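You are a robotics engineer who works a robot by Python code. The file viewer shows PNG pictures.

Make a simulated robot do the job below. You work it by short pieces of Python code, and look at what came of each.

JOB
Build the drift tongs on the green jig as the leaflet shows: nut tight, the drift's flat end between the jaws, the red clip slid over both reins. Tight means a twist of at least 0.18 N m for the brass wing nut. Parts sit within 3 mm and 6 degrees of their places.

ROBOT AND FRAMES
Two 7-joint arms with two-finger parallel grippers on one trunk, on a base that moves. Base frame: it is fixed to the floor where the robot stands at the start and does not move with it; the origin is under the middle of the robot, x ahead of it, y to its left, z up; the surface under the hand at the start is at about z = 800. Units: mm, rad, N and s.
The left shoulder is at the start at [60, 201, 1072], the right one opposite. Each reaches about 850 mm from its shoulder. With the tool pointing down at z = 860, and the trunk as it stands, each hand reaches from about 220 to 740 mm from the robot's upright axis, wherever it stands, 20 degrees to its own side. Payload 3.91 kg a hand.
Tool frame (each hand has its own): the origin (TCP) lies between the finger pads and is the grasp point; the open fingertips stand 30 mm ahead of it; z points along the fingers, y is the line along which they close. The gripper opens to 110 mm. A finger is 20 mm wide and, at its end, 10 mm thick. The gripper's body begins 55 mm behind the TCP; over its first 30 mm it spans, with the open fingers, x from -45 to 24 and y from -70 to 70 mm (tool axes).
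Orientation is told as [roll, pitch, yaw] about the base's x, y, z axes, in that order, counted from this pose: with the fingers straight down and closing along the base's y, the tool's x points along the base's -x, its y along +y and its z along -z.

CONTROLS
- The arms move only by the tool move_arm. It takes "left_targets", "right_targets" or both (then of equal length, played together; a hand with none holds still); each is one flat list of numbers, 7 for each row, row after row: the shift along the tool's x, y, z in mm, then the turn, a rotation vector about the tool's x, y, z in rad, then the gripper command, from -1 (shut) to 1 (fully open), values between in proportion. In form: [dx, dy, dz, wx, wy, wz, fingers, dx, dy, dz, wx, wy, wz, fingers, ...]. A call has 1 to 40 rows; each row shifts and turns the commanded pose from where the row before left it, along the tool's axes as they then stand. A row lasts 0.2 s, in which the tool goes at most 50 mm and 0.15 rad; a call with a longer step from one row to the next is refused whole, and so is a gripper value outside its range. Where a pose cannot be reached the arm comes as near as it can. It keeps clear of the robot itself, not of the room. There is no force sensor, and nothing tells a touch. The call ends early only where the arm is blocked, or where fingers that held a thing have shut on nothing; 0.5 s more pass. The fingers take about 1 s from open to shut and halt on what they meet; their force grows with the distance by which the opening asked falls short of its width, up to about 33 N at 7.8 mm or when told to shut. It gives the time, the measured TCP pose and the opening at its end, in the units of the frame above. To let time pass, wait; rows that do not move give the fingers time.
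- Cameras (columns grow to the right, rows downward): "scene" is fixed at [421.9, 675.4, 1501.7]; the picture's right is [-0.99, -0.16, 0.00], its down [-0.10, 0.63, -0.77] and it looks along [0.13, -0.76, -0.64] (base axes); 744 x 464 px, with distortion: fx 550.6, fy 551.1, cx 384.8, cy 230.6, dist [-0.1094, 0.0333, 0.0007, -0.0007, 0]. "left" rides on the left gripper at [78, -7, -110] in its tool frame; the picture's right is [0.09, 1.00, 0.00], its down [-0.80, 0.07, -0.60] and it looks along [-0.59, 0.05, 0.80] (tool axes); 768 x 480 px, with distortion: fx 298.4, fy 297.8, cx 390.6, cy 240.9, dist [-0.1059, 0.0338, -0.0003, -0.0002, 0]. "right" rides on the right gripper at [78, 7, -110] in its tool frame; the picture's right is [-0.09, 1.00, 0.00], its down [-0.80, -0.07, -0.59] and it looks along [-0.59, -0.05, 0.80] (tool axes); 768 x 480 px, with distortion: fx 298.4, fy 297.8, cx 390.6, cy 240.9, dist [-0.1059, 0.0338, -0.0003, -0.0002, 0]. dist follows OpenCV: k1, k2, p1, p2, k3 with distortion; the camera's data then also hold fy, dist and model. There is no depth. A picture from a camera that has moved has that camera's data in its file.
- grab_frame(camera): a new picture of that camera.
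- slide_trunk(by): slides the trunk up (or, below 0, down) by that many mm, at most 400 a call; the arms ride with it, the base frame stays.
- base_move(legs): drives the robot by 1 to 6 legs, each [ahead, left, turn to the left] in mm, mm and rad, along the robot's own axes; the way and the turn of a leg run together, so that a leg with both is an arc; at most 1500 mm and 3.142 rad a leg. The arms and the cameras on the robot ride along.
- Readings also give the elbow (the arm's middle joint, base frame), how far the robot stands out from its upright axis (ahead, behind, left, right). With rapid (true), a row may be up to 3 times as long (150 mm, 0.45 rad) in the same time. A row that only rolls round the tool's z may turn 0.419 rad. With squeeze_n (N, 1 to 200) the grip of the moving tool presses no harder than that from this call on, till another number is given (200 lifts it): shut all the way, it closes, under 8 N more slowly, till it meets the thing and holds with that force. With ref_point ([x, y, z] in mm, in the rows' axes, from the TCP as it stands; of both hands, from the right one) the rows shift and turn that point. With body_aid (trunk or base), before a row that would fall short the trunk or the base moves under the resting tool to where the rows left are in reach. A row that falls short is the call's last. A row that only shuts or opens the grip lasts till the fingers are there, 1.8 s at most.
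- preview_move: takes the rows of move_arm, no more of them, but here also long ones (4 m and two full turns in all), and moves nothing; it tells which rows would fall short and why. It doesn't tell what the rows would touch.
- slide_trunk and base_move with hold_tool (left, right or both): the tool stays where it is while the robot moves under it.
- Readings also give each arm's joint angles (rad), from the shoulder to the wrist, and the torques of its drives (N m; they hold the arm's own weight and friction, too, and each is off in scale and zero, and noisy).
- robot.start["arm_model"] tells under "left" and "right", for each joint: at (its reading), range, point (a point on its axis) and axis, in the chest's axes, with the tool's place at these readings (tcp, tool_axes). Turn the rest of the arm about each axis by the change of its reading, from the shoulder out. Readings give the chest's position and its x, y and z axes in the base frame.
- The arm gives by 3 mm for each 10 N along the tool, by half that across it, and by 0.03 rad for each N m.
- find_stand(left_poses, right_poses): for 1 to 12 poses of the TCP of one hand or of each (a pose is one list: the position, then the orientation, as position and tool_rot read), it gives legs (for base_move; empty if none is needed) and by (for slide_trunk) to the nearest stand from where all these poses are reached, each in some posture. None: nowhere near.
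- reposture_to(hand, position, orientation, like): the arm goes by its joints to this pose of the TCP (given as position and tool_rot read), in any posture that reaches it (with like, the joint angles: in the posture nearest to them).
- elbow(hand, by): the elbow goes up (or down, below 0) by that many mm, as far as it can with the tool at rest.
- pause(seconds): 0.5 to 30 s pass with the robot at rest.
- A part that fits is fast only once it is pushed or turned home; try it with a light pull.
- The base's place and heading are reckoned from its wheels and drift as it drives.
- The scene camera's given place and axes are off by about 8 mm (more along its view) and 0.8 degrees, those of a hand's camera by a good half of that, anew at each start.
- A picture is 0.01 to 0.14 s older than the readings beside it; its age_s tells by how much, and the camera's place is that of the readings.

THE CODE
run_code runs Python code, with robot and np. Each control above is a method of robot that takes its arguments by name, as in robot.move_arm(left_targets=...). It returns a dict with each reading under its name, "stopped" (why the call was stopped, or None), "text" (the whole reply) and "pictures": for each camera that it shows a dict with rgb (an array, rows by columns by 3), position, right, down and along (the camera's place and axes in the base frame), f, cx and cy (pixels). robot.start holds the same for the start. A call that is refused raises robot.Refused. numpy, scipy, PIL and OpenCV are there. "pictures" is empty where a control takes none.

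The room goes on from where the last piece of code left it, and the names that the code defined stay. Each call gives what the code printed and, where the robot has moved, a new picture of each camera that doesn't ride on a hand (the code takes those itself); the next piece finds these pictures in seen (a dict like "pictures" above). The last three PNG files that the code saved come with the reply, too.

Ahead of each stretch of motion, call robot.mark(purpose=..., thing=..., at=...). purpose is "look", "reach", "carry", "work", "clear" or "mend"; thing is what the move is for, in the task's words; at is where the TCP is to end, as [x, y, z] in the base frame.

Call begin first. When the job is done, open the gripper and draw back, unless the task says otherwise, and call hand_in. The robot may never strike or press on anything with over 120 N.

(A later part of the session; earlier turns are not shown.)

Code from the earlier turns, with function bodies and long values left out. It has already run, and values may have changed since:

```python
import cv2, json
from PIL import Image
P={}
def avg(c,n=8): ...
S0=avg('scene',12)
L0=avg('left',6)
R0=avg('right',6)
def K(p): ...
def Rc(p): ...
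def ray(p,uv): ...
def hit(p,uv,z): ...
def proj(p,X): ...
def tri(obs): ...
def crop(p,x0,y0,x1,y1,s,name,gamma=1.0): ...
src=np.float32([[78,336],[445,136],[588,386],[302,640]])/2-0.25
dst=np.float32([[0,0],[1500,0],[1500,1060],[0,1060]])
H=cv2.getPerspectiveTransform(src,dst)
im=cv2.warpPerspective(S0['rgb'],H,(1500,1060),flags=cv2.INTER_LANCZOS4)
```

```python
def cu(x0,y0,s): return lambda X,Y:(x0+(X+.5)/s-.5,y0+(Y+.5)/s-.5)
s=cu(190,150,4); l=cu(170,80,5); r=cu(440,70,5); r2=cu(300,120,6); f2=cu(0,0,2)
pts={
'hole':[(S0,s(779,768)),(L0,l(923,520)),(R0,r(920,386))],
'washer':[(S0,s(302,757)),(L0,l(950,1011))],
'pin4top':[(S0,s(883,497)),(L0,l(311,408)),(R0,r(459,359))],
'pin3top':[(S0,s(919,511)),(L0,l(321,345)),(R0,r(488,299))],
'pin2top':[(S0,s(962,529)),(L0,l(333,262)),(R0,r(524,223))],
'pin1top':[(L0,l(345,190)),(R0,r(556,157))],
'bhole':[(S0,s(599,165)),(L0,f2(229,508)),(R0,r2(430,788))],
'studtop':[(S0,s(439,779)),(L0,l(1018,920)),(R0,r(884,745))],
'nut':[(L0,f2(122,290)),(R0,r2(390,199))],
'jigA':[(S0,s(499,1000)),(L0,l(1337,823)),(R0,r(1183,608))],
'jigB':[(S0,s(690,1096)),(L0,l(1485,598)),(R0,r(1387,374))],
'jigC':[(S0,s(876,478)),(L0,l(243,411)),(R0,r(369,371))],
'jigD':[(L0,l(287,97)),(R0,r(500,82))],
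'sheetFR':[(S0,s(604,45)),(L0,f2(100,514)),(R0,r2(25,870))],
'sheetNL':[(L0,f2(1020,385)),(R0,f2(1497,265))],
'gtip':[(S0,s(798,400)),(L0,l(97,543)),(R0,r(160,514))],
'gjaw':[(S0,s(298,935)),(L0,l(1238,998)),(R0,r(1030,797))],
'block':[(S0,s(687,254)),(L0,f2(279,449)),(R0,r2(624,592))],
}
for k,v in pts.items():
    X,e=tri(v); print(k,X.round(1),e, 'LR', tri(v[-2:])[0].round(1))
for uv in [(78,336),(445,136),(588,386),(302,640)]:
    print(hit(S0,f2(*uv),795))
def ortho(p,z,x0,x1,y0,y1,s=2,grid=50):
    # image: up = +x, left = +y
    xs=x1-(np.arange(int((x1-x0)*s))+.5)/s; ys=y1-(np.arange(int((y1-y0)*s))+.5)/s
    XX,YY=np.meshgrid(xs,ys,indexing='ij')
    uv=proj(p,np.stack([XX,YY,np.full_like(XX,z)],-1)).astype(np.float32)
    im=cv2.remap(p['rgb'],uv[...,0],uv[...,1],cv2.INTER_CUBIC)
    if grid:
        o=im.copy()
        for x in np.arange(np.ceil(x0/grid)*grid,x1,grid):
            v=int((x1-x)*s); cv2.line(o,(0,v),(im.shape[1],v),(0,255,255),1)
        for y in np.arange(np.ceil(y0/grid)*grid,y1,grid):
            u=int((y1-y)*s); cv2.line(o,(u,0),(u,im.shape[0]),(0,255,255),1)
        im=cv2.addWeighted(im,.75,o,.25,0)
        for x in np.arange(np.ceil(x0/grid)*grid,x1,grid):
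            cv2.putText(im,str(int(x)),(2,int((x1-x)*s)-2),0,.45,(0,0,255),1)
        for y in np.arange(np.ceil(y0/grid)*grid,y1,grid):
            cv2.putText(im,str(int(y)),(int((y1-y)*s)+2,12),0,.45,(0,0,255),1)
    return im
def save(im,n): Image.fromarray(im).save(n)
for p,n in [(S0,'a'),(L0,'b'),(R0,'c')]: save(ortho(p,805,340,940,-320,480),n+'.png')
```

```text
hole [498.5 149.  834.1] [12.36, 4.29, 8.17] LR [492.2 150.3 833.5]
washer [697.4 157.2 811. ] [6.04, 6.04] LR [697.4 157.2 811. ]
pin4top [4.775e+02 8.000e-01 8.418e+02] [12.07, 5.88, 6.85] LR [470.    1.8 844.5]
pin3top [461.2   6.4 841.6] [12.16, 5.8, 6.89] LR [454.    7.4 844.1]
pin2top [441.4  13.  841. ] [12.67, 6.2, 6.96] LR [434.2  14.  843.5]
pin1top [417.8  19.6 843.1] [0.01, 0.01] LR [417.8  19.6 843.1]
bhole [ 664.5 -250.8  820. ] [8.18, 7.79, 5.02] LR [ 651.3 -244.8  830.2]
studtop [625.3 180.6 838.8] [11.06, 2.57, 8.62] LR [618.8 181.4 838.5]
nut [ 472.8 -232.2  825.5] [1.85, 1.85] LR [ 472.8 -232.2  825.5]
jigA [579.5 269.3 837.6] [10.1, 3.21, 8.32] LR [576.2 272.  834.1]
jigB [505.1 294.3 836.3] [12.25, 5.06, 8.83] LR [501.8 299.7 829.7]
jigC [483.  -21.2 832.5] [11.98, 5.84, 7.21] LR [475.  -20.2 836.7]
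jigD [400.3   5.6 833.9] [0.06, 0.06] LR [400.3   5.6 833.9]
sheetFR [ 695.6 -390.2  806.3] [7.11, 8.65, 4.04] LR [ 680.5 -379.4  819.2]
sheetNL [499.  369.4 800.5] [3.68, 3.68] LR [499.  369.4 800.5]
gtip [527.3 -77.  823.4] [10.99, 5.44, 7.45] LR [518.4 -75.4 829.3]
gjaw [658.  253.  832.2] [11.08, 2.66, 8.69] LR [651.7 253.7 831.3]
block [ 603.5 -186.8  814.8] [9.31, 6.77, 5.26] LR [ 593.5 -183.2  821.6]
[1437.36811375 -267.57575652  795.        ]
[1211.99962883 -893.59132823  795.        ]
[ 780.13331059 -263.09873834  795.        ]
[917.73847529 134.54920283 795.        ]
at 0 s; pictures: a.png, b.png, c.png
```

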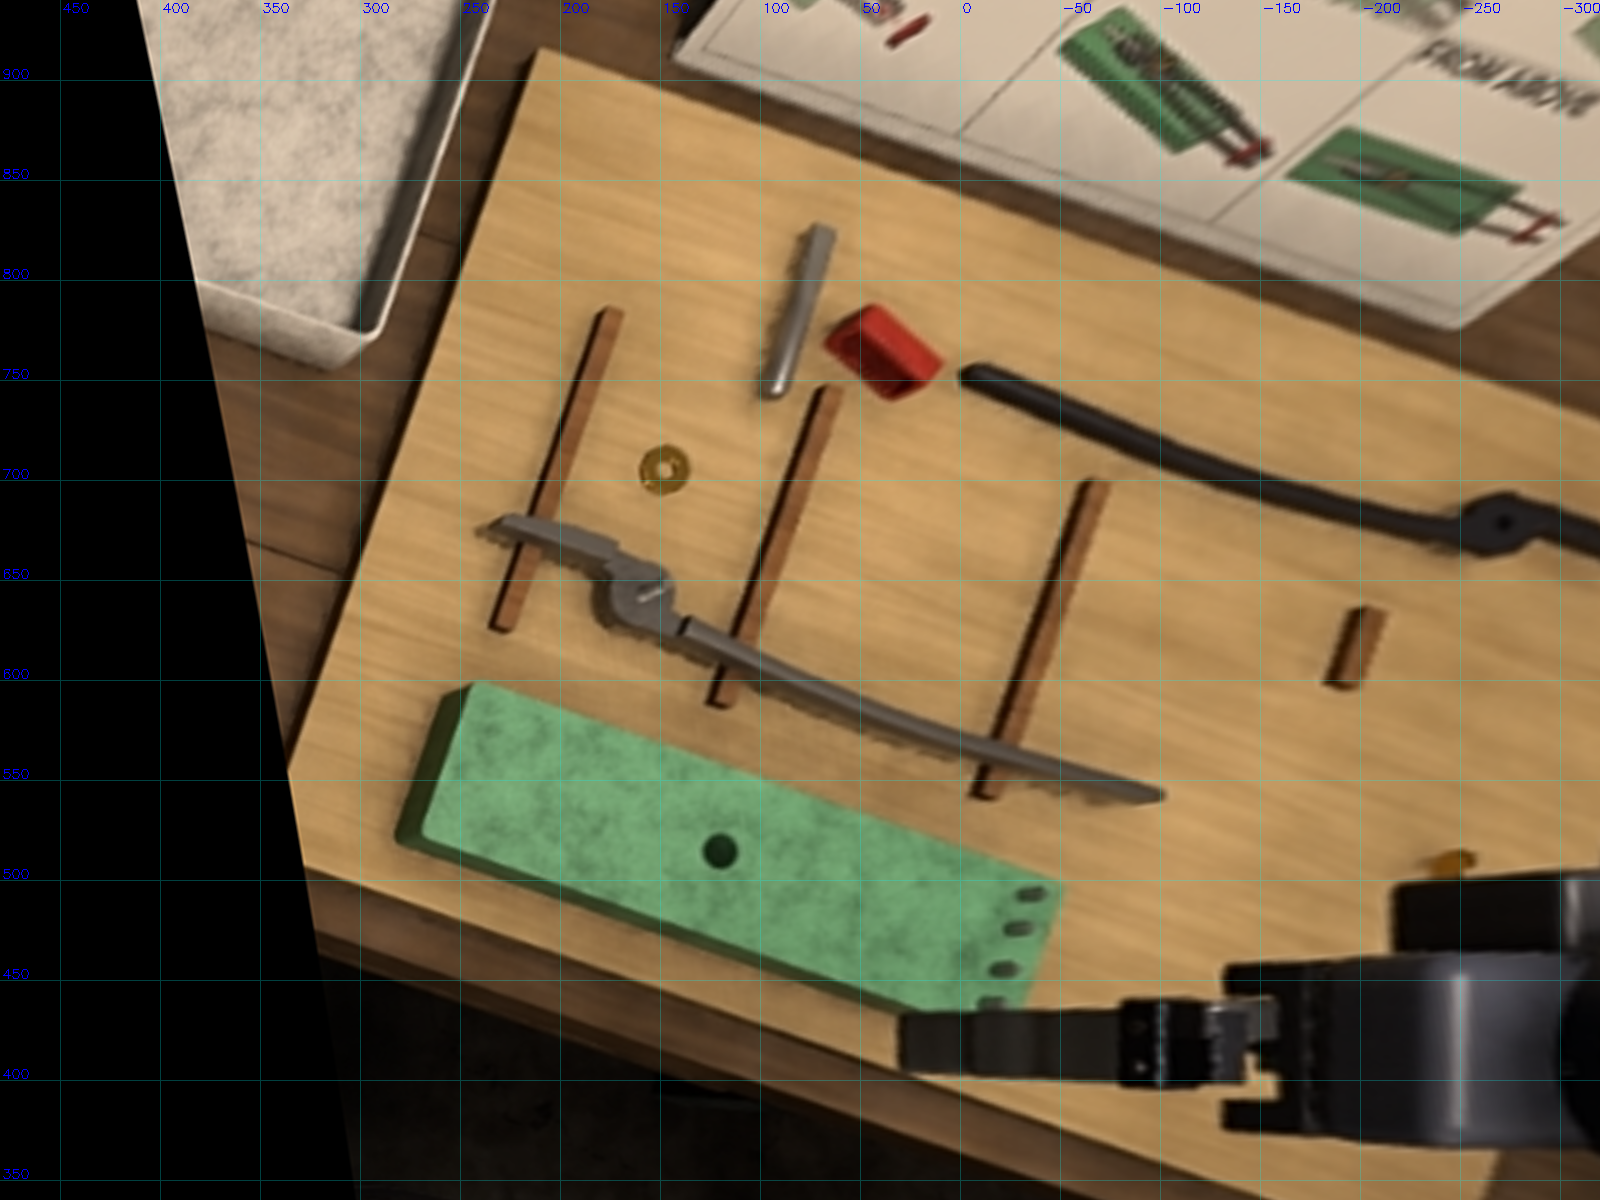

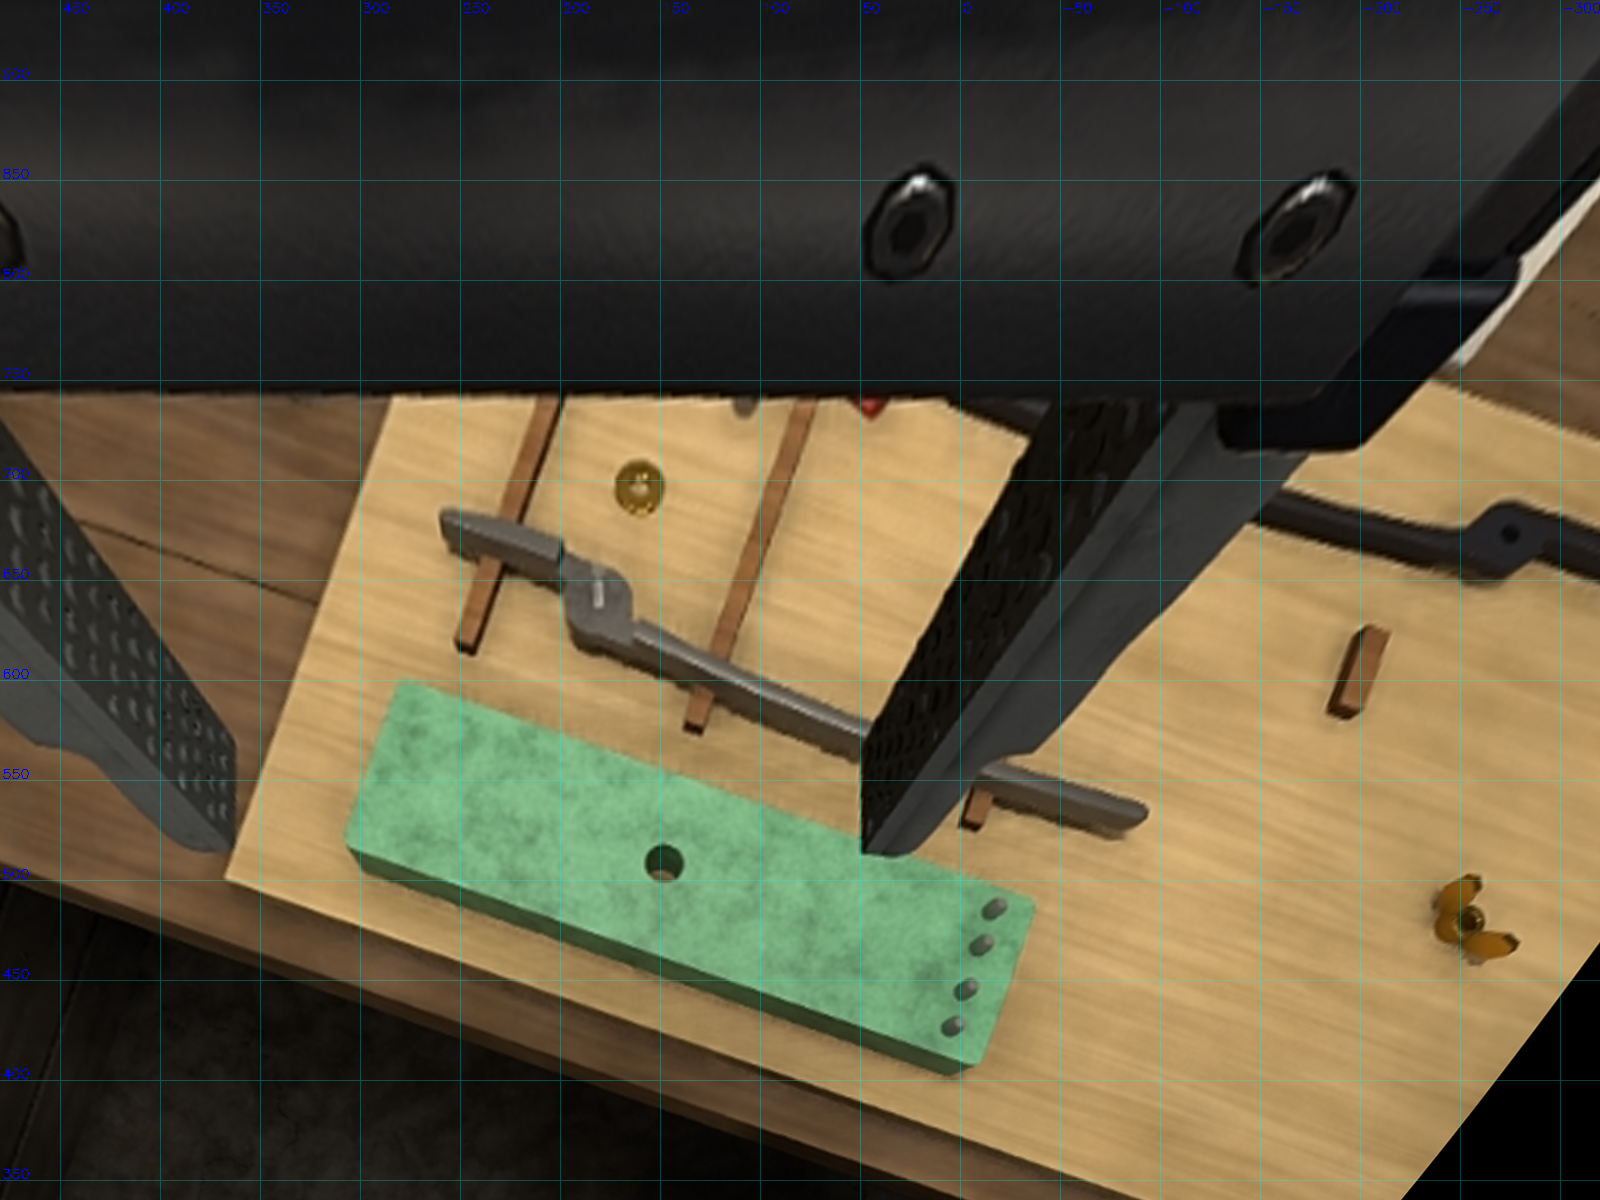

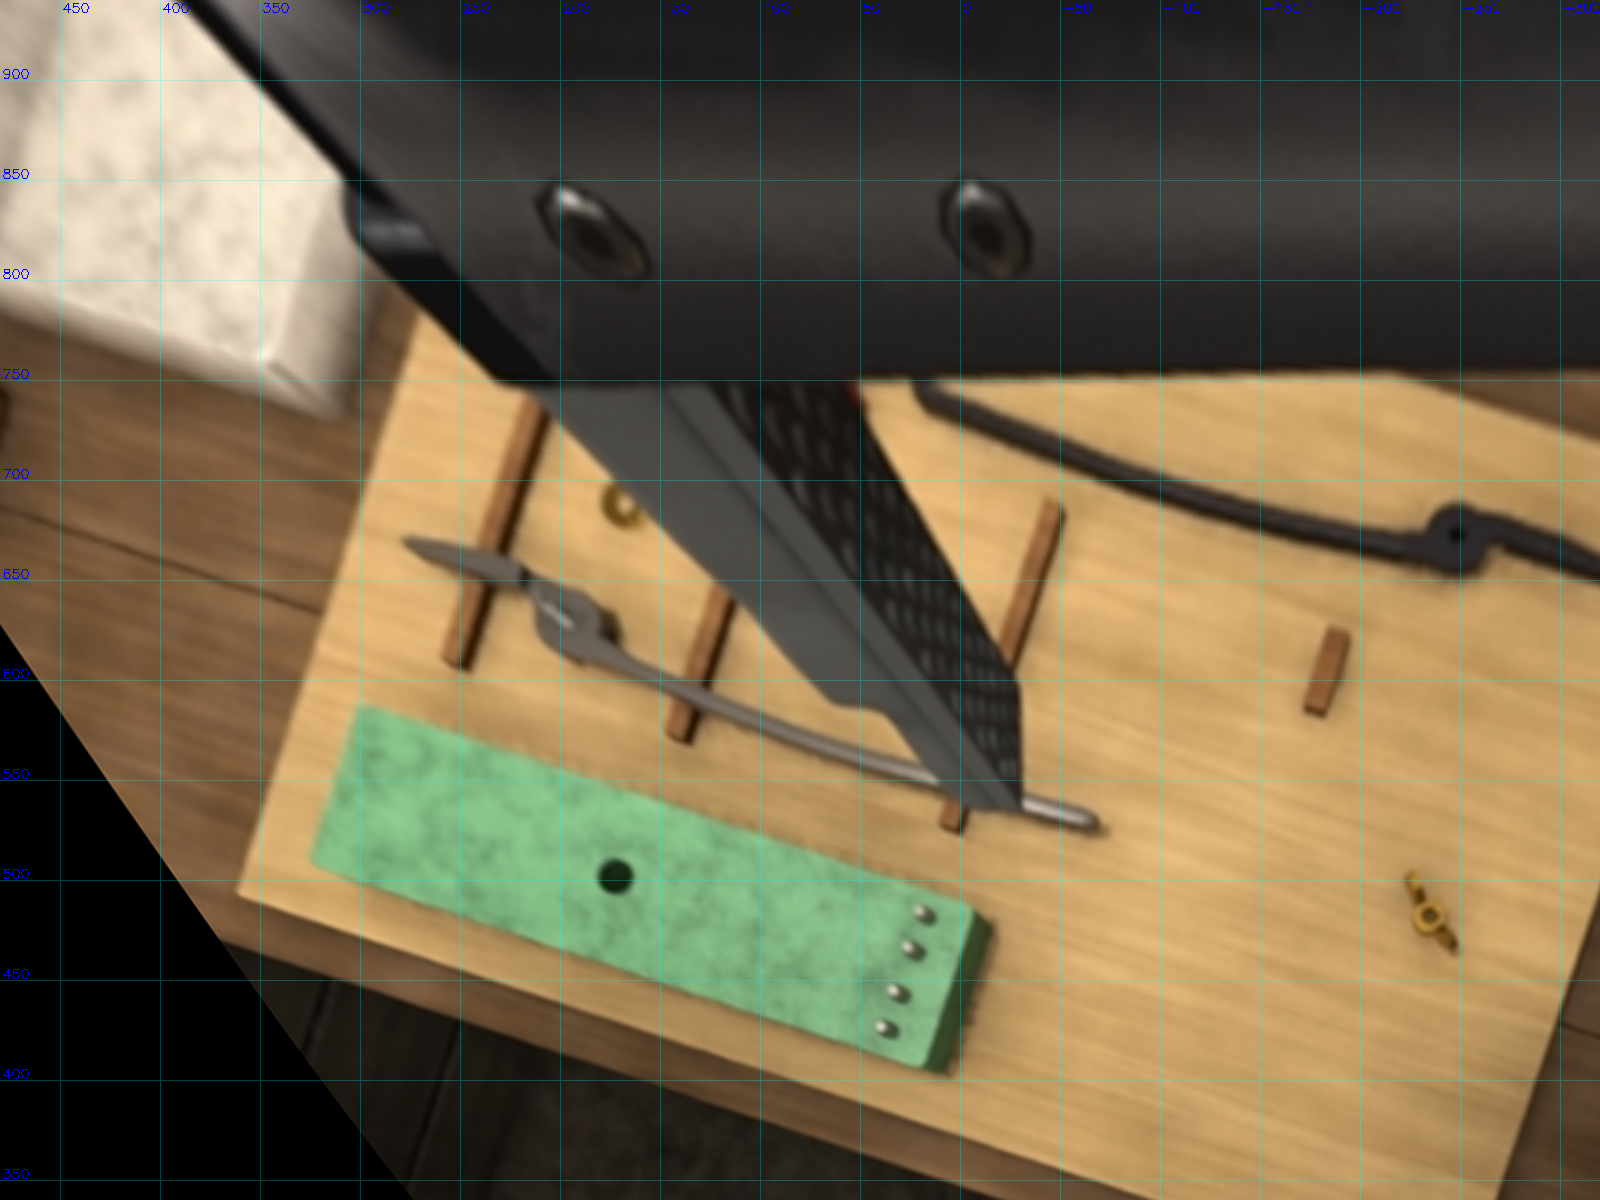

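```python
crop(S0,380,80,744,464,3,'a.png',gamma=0.45)
crop(L0,0,0,768,480,2,'b.png',gamma=0.45)
crop(R0,0,0,768,480,2,'c.png',gamma=0.45)
th=np.radians(-18.7); U=np.array([np.cos(th),np.sin(th),0]); V=np.array([-np.sin(th),np.cos(th),0])
def uvz(X): X=np.array(X); return np.array([X@U,X@V,X[2]]).round(1)
print('leg foot',hit(S0,f2(1030,722),0),uvz(hit(S0,f2(1030,722),0)))
for z in (150,200,250,300,350): print('base corner',z,hit(S0,f2(990,830),z).round(),hit(S0,f2(1070,778),z).round())
for z in (750,800,850,900): print('chest front',z,hit(S0,f2(1158,560),z).round(),hit(S0,f2(1176,625),z).round(),hit(S0,f2(1260,840),z).round())
for uv in [(800,900),(1095,370),(615,215)]: print('table',uvz(hit(S0,f2(*uv),800)))
for uv in [(330,0),(1470,570)]: print('table L',uvz(hit(L0,f2(*uv),800)))
print(robot.find_stand(left_poses=[[780,90,840,0,0,-0.33],[697,160,835,0,0,-0.33],[495,150,880,0,0,-0.33],[600,125,845,0,0,-1.89],[470,95,870,0,0,-1.89]],right_poses=[[670,-190,840,0,0,1.25],[480,95,870,0,0,-1.89],[760,55,840,0,0,-0.7],[410,-100,870,0,0,1.25]])['text'])
```

```text
leg foot [ 175.01353303 -509.79015054    0.        ] [ 329.2 -426.8    0. ]
base corner 150 [ 256. -196.  150.] [ 143. -299.  150.]
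base corner 200 [ 262. -163.  200.] [ 153. -263.  200.]
base corner 250 [ 269. -131.  250.] [ 163. -227.  250.]
base corner 300 [275. -99. 300.] [ 174. -191.  300.]
base corner 350 [281. -67. 350.] [ 184. -155.  350.]
chest front 750 [ 170. -134.  750.] [162. -49. 750.] [120. 171. 750.]
chest front 800 [187. -80. 800.] [180.  -1. 800.] [140. 204. 800.]
chest front 850 [204. -26. 850.] [197.  47. 850.] [160. 238. 850.]
chest front 900 [221.  28. 900.] [214.  96. 900.] [180. 271. 900.]
table [343.3 431.  800. ]
table [ 335.7 -287.5  800. ]
table [1023.2 -344.   800. ]
table L [313.9  45.7 800. ]
table L [ 333.2 1054.   800. ]
legs: [[225.0, 225.0, 0.0], [0.0, 0.0, -0.262]]
by: 0.0
at 0 s; pictures: scene, a.png, b.png, c.png
```

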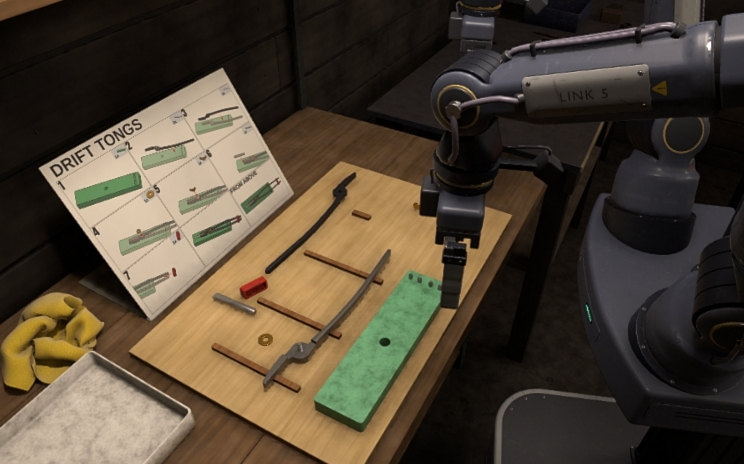

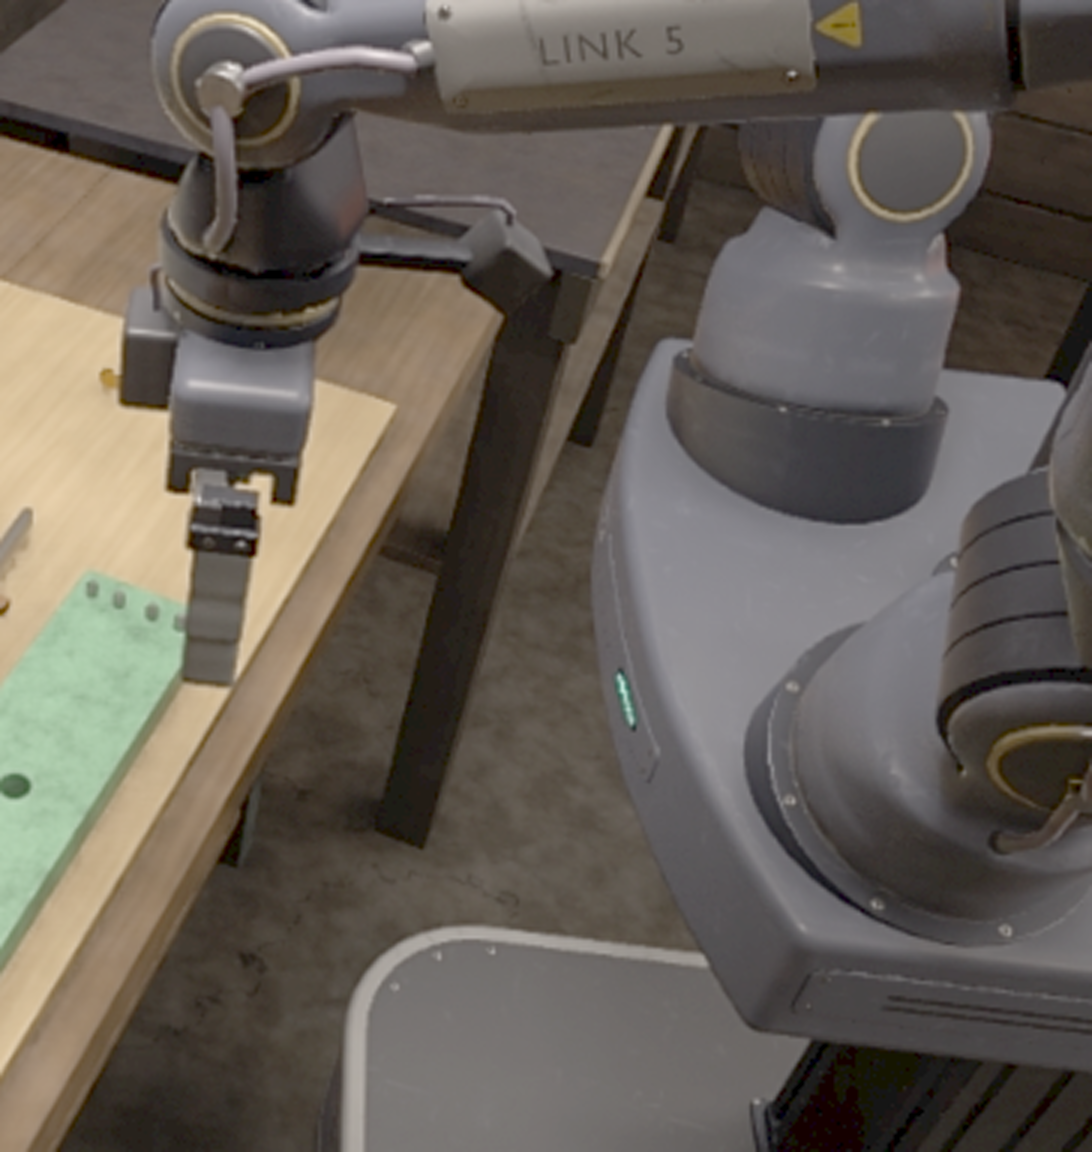

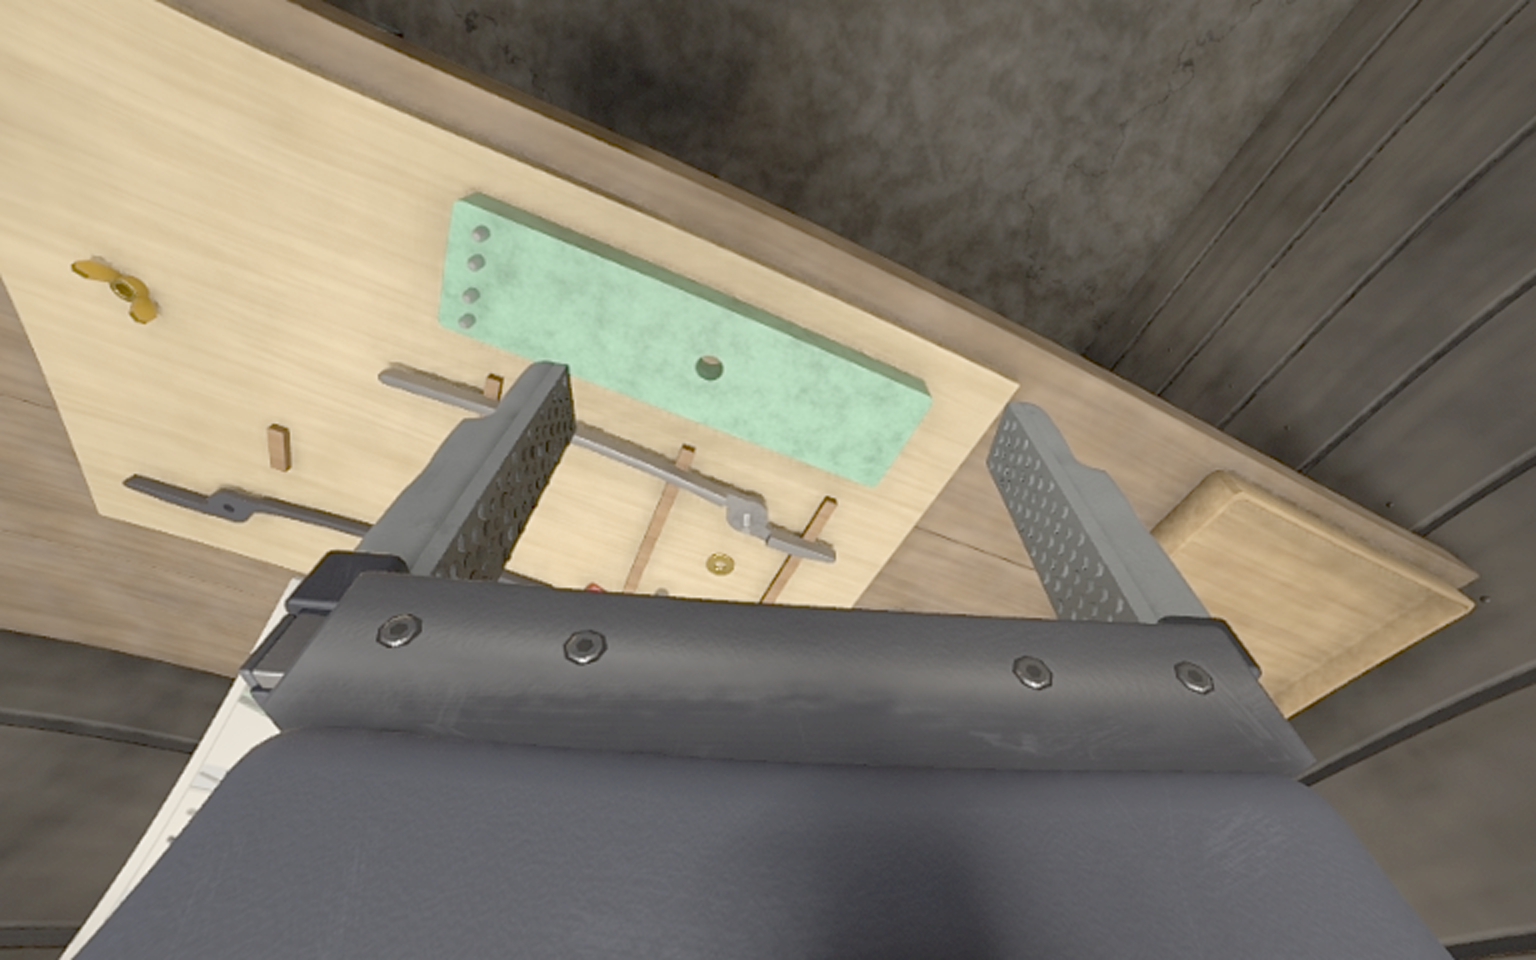

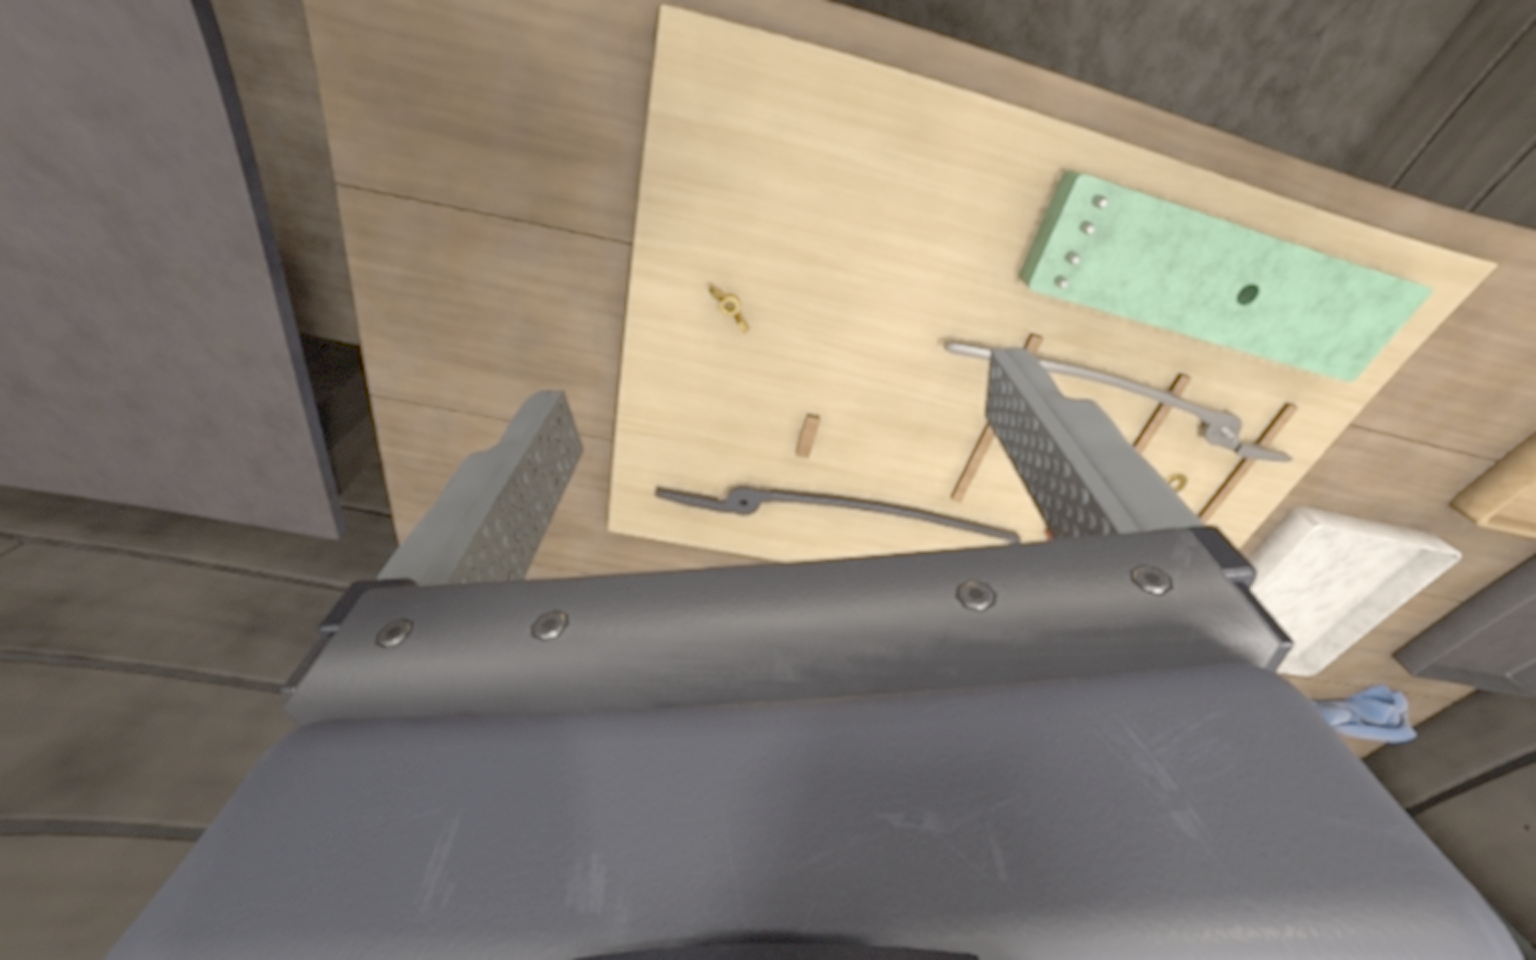

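```python
from scipy.spatial.transform import Rotation as Rot, Slerp
R00=np.diag([-1.,1,-1])
def Rrpy(rpy): return Rot.from_euler('xyz',rpy).as_matrix()@R00
def Ryaw(y): return Rrpy([0,0,y])
def rpy(R): return Rot.from_matrix(R@R00).as_euler('xyz')
VIEWS={}
def snap(name,n=5,cam='left'):
    acc=None; rs=[]
    for i in range(n):
        r=robot.grab_frame(camera=cam); p=r['pictures'][cam]; rs.append(r)
        acc=p['rgb'].astype(np.float32) if acc is None else acc+p['rgb']
    p=dict(p); p['rgbf']=acc/n; p['rgb']=np.clip(acc/n+0.5,0,255).astype(np.uint8)
    p['reply']={k:v for k,v in r.items() if k!='pictures'}
    p['last']={k:v for k,v in LAST.items() if k!='pictures'}
    VIEWS[name]=p; return p
robot.mark(purpose='reach',thing='grey half of the tongs (step up to the bench)',at=[492,-35,1073])
LAST=robot.base_move(legs=[[50,0,-0.49]])
print(LAST['text'])
p=snap('v1'); print(p['reply']); print({k:v for k,v in p.items() if k in('position','right','down','along')})
crop(p,0,0,768,480,2,'a.png')
```

```text
time: 1.9
left_position: [493.1, -31.4, 1074.7]
left_tool_rot: [0.0, 0.001, -0.485]
left_opening: 110.2
left_joint angles: [-0.243, 0.216, -0.007, 1.819, -0.363, 1.213, 0.382]
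left_joint torques: [-3.55, -10.65, 2.43, -6.88, 0.2, -0.16, 0.18]
left_elbow: [303.8, 190.4, 1388.6]
right_position: [316.3, -366.7, 1139.2]
right_tool_rot: [0.001, 0.003, -0.484]
right_opening: 109.9
right_joint angles: [-0.127, 0.173, 0.199, 1.669, -0.368, 1.431, 0.401]
right_joint torques: [-3.06, -6.96, 2.23, -5.81, -0.02, 0.1, -0.01]
right_elbow: [6.8, -339.2, 1385.2]
trunk travel left (down, up): [-516.0, 74.0]
robot x, y, heading: [47.6, -12.4, -0.485]
stands out: [453.0, 287.0, 367.0, 381.0]
chest position: [48.9, -11.2, 1070.8]
chest axes: [[0.8849, -0.4658, -0.0012], [0.4658, 0.8849, -0.0001], [0.0011, -0.0005, 1.0]]
{'stopped': None, 'text': 'taken', 'taken': ''}
{'position': array([ 4.2010e+02, -5.0000e-01,  1.1813e+03]), 'right': array([3.860e-01, 9.225e-01, 5.000e-04]), 'down': array([ 0.7428, -0.3111,  0.5927]), 'along': array([ 0.5471, -0.2283, -0.8054])}
at 2 s; pictures: scene, a.png
```

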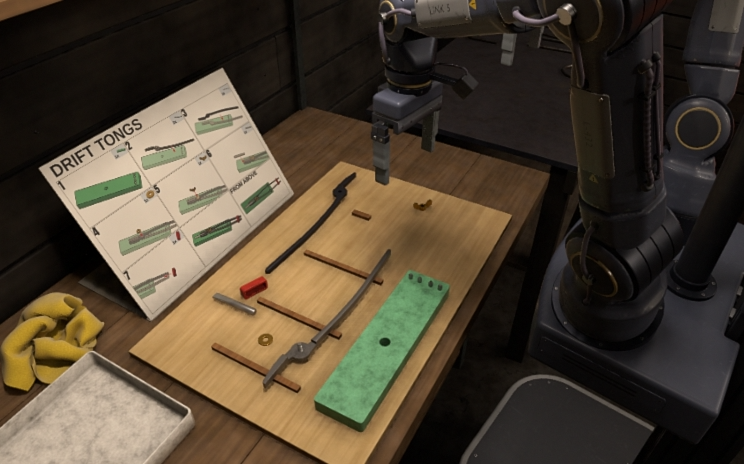

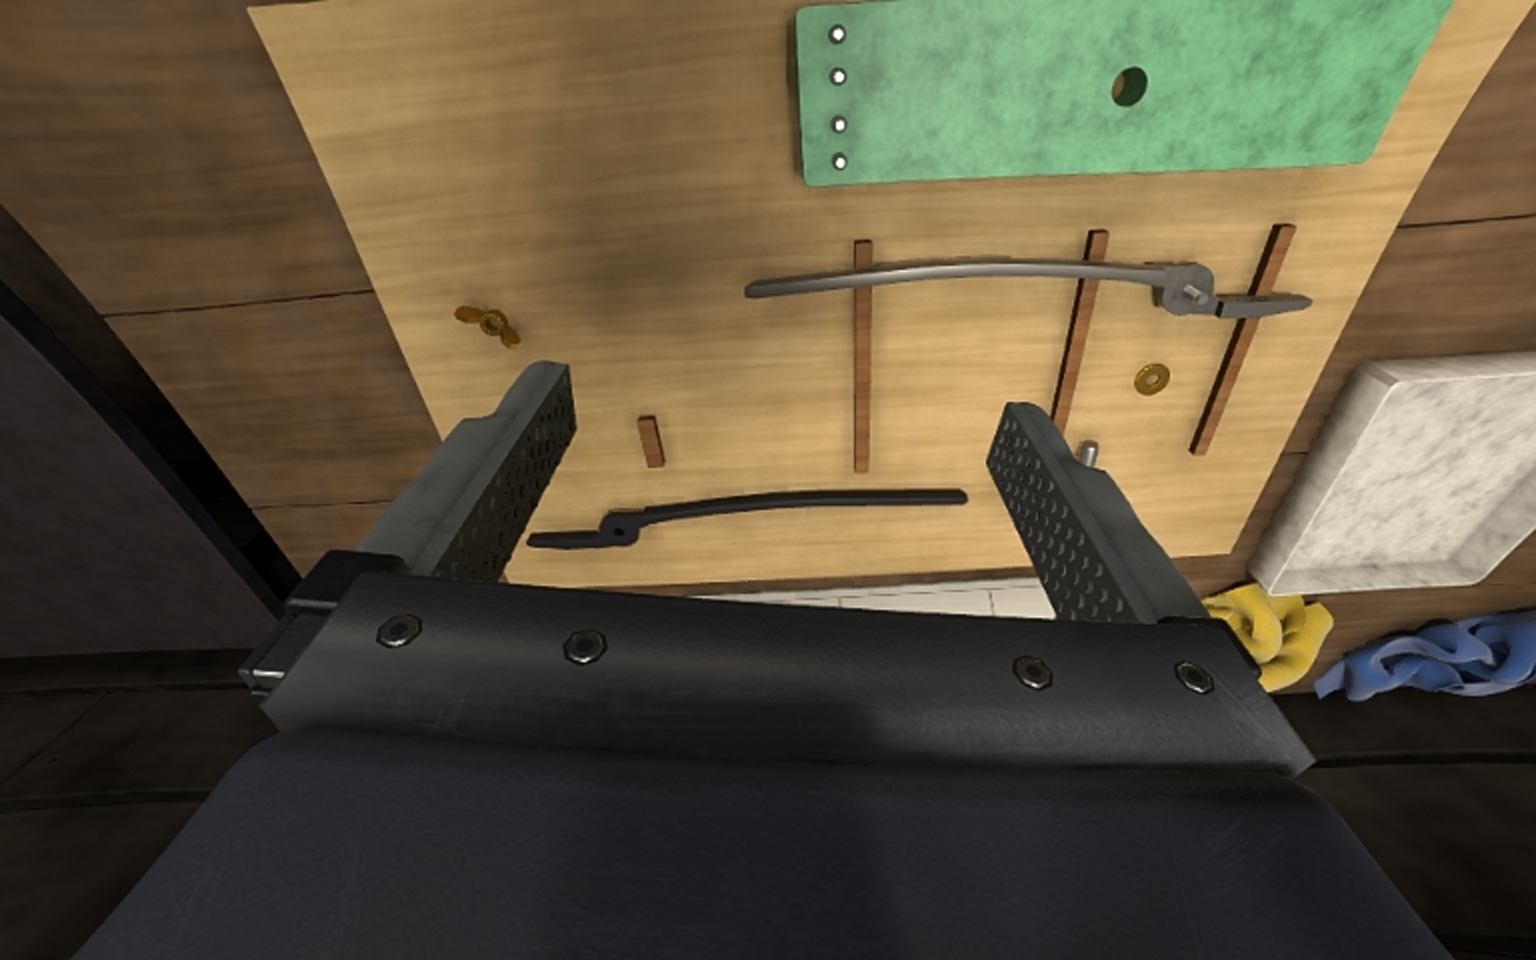

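```python
CMD={'p':np.array([492.6,-31.2,1072.9]),'R':Ryaw(-0.485),'g':110.0,'yaw':-0.485}
LOG=[]
def gval(mm): return float(np.clip(mm/55.0-1,-1,1))
def rows_from(poses):
    p,R=CMD['p'].copy(),CMD['R'].copy(); rows=[]
    for (q,Q,g) in poses:
        rows+= list(R.T@(q-p))+list(Rot.from_matrix(R.T@Q).as_rotvec())+[gval(g)]
        p,R=q,Q
    return [float(x) for x in rows]
def Rty(yaw,tilt=(0,0)):
    # tilt: rotation vector about base x,y applied after yaw
    return Rot.from_rotvec([tilt[0],tilt[1],0]).as_matrix()@Ryaw(yaw)
CMD['tilt']=np.zeros(2)
def plan(wps,v=35,w=0.14,blend=30,nmin=1):
    """wps: dicts with p,yaw,g,tilt ; returns states along a corner-rounded eased path"""
    st=[np.r_[CMD['p'],CMD['yaw'],CMD['tilt'],CMD['g']]]
    for d in wps:
        s=st[-1].copy()
        if 'p' in d: s[:3]=d['p']
        if 'dp' in d: s[:3]+=d['dp']
        if 'yaw' in d: s[3]=d['yaw']
        if 'tilt' in d: s[4:6]=d['tilt']
        if 'g' in d: s[6]=d['g']
        st.append(s)
    pts=[st[0]]
    for i in range(1,len(st)-1):
        a,b,c=st[i-1],st[i],st[i+1]
        la=np.linalg.norm((b-a)[:3]); lc=np.linalg.norm((c-b)[:3])
        fa=min(.5,blend/max(la,1e-6)); fc=min(.5,blend/max(lc,1e-6))
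        A=b+(a-b)*fa; C=b+(c-b)*fc
        for t in np.linspace(0,1,12): pts.append((1-t)**2*A+2*t*(1-t)*b+t*t*C)
    pts.append(st[-1]); pts=np.array(pts); d=np.diff(pts,axis=0)
    cost=np.maximum(np.linalg.norm(d[:,:3],axis=1)/v,np.linalg.norm(d[:,3:6],axis=1)/w)+1e-9
    S=np.r_[0,np.cumsum(cost)]; T=S[-1]
    n=max(nmin,1)
    while True:
        k=np.arange(n); wt=np.minimum(1,np.minimum((k+.8)/2.2,(n-k-.3)/2.6))
        if wt.sum()>=T: break
        n+=1
    ss=np.cumsum(wt)/wt.sum()*T
    return np.stack([np.interp(ss,S,pts[:,j]) for j in range(7)],1)
def st2poses(sts): return [(s[:3].copy(),Rty(s[3],s[4:6]),s[6]) for s in sts]
def show(r):
    print('t',r['time'],'stopped',r['stopped'],'pos',r['left_position'],'rot',r['left_tool_rot'],'open',r['left_opening'])
    print('  cmd',CMD['p'].round(1),round(CMD['yaw'],3),'q',r['left_joint angles'],'tau',r['left_joint torques'],'chest z',r['chest position'][2])
def run(sts,**kw):
    global LAST
    sts=np.array(sts)
    for i in range(0,len(sts),40):
        part=sts[i:i+40]; ps=st2poses(part)
        r=robot.move_arm(left_targets=rows_from(ps),**kw); LAST=r
        s=part[-1]; CMD.update(p=s[:3].copy(),R=ps[-1][1],g=s[6],yaw=s[3],tilt=s[4:6].copy())
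        LOG.append((dict(CMD),{k:v for k,v in r.items() if k!='pictures'}))
        show(r)
        if r['stopped']: print(r['text']); break
    return r
def prev(sts): print(robot.preview_move(left_targets=rows_from(st2poses(sts)))['text'])
def go(wps,v=35,w=0.14,blend=30,nmin=1,**kw): return run(plan(wps,v,w,blend,nmin),**kw)
def cur(): return np.r_[CMD['p'],CMD['yaw'],CMD['tilt'],CMD['g']]
def grip(g,n=1,**kw):
    s=cur(); s[6]=g; return run([s]*n,**kw)
def snap(name,n=5,cam='left'):
    p=avg(cam,n); p['cmd']=dict(CMD); p['last']={k:v for k,v in LAST.items() if k!='pictures'}
    VIEWS[name]=p; return p
snap('v1'); print(VIEWS['v1']['position'])
S1=avg('scene',10)
sts=plan([dict(p=[545,60,1010],yaw=-1.2,g=75)]); print(len(sts)); prev(sts)
robot.mark(purpose='reach',thing='grey half of the tongs',at=[593,118,848])
r=run(sts); print(r['pictures'].keys())
p=snap('v2'); print(p['position']); crop(p,0,0,768,480,2,'a.png')
```

```text
[ 4.2010e+02 -5.0000e-01  1.1813e+03]
8
every row is in reach
t 4.5 stopped None pos [543.3, 59.6, 1010.7] rot [0.002, 0.001, -1.198] open 76.0
  cmd [ 545.   60. 1010.] -1.2 q [0.059, 0.237, -0.052, 1.878, -0.401, 1.021, -0.614] tau [-4.76, -14.02, 2.62, -5.6, -0.01, -0.05, 0.25] chest z 1070.8
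dict_keys([])
[ 509.   130.3 1119.6]
at 5 s; pictures: scene, a.png
```

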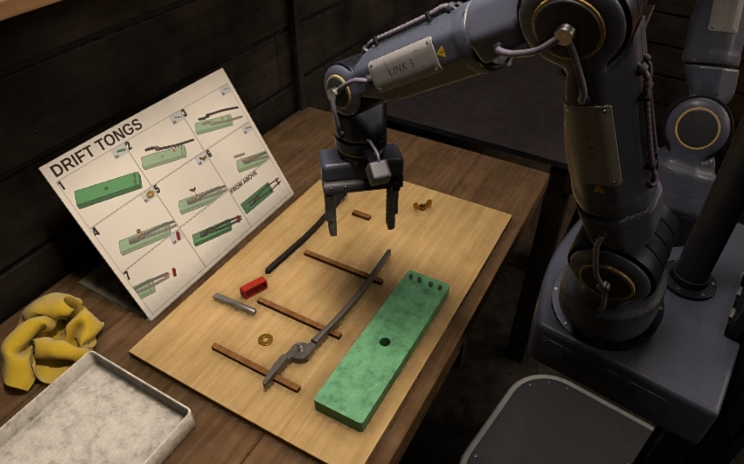

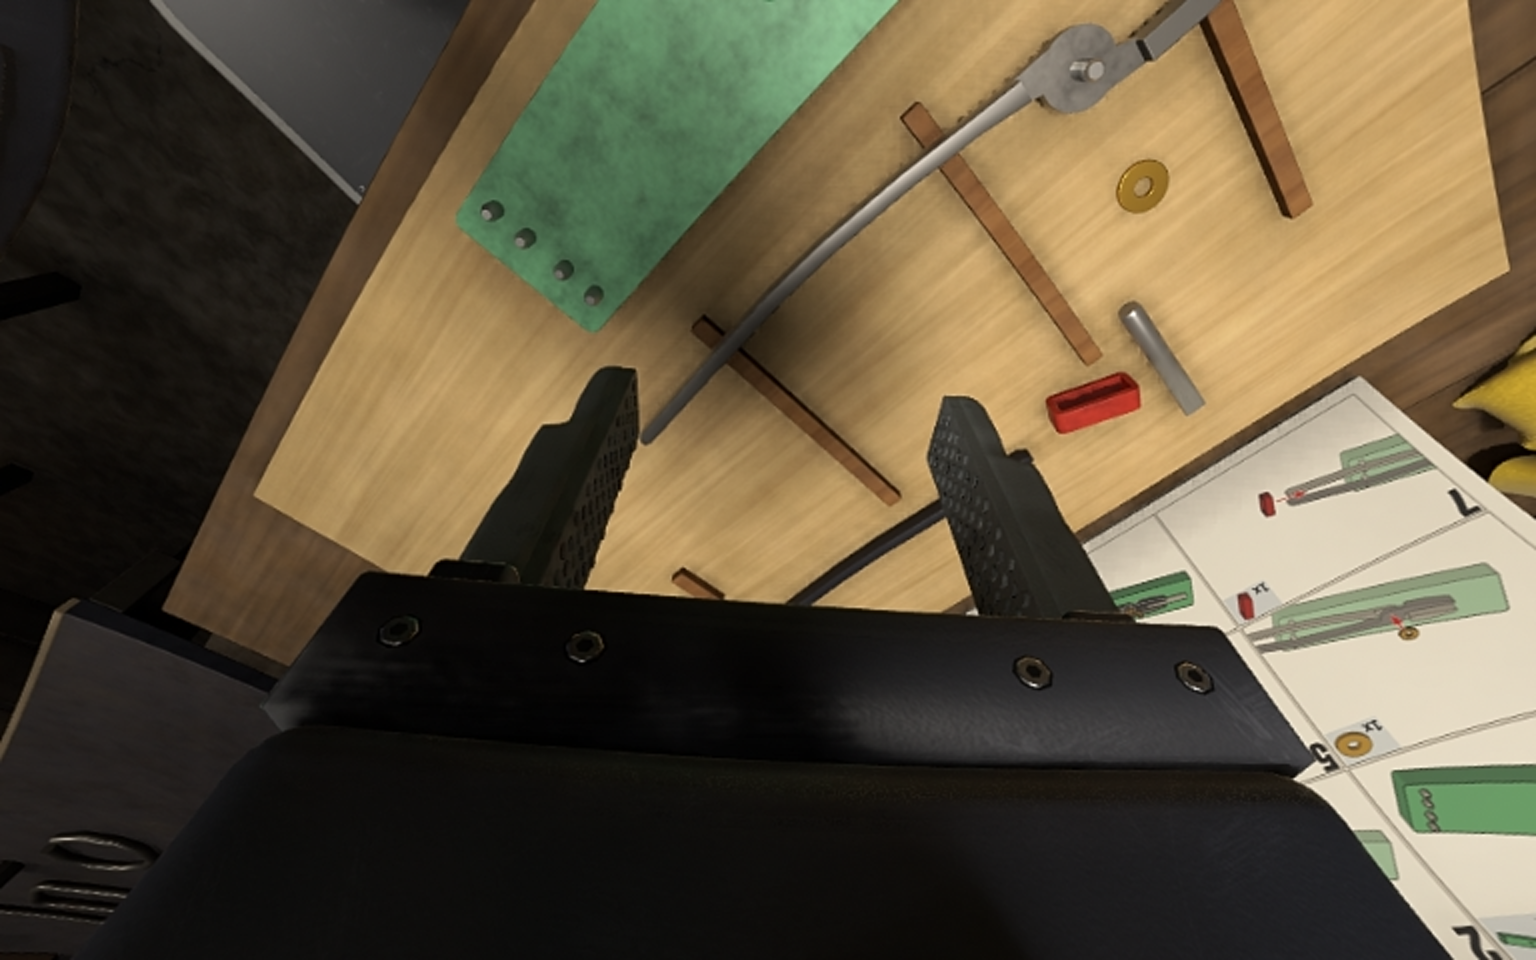

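```python
r=go([dict(p=[594,125,935],yaw=-1.95,g=40)])
p=snap('v3'); print(p['position']); crop(p,0,0,768,480,2,'a.png')
```

```text
t 6.6 stopped None pos [592.6, 125.5, 935.7] rot [-0.004, 0.001, -1.953] open 41.3
  cmd [594. 125. 935.] -1.95 q [0.365, 0.403, -0.005, 1.805, -0.44, 0.855, -1.559] tau [-4.38, -17.2, 2.7, -5.21, 0.14, -0.03, 0.23] chest z 1070.8
[ 615.4  200.6 1047.4]
at 7 s; pictures: scene, a.png
```

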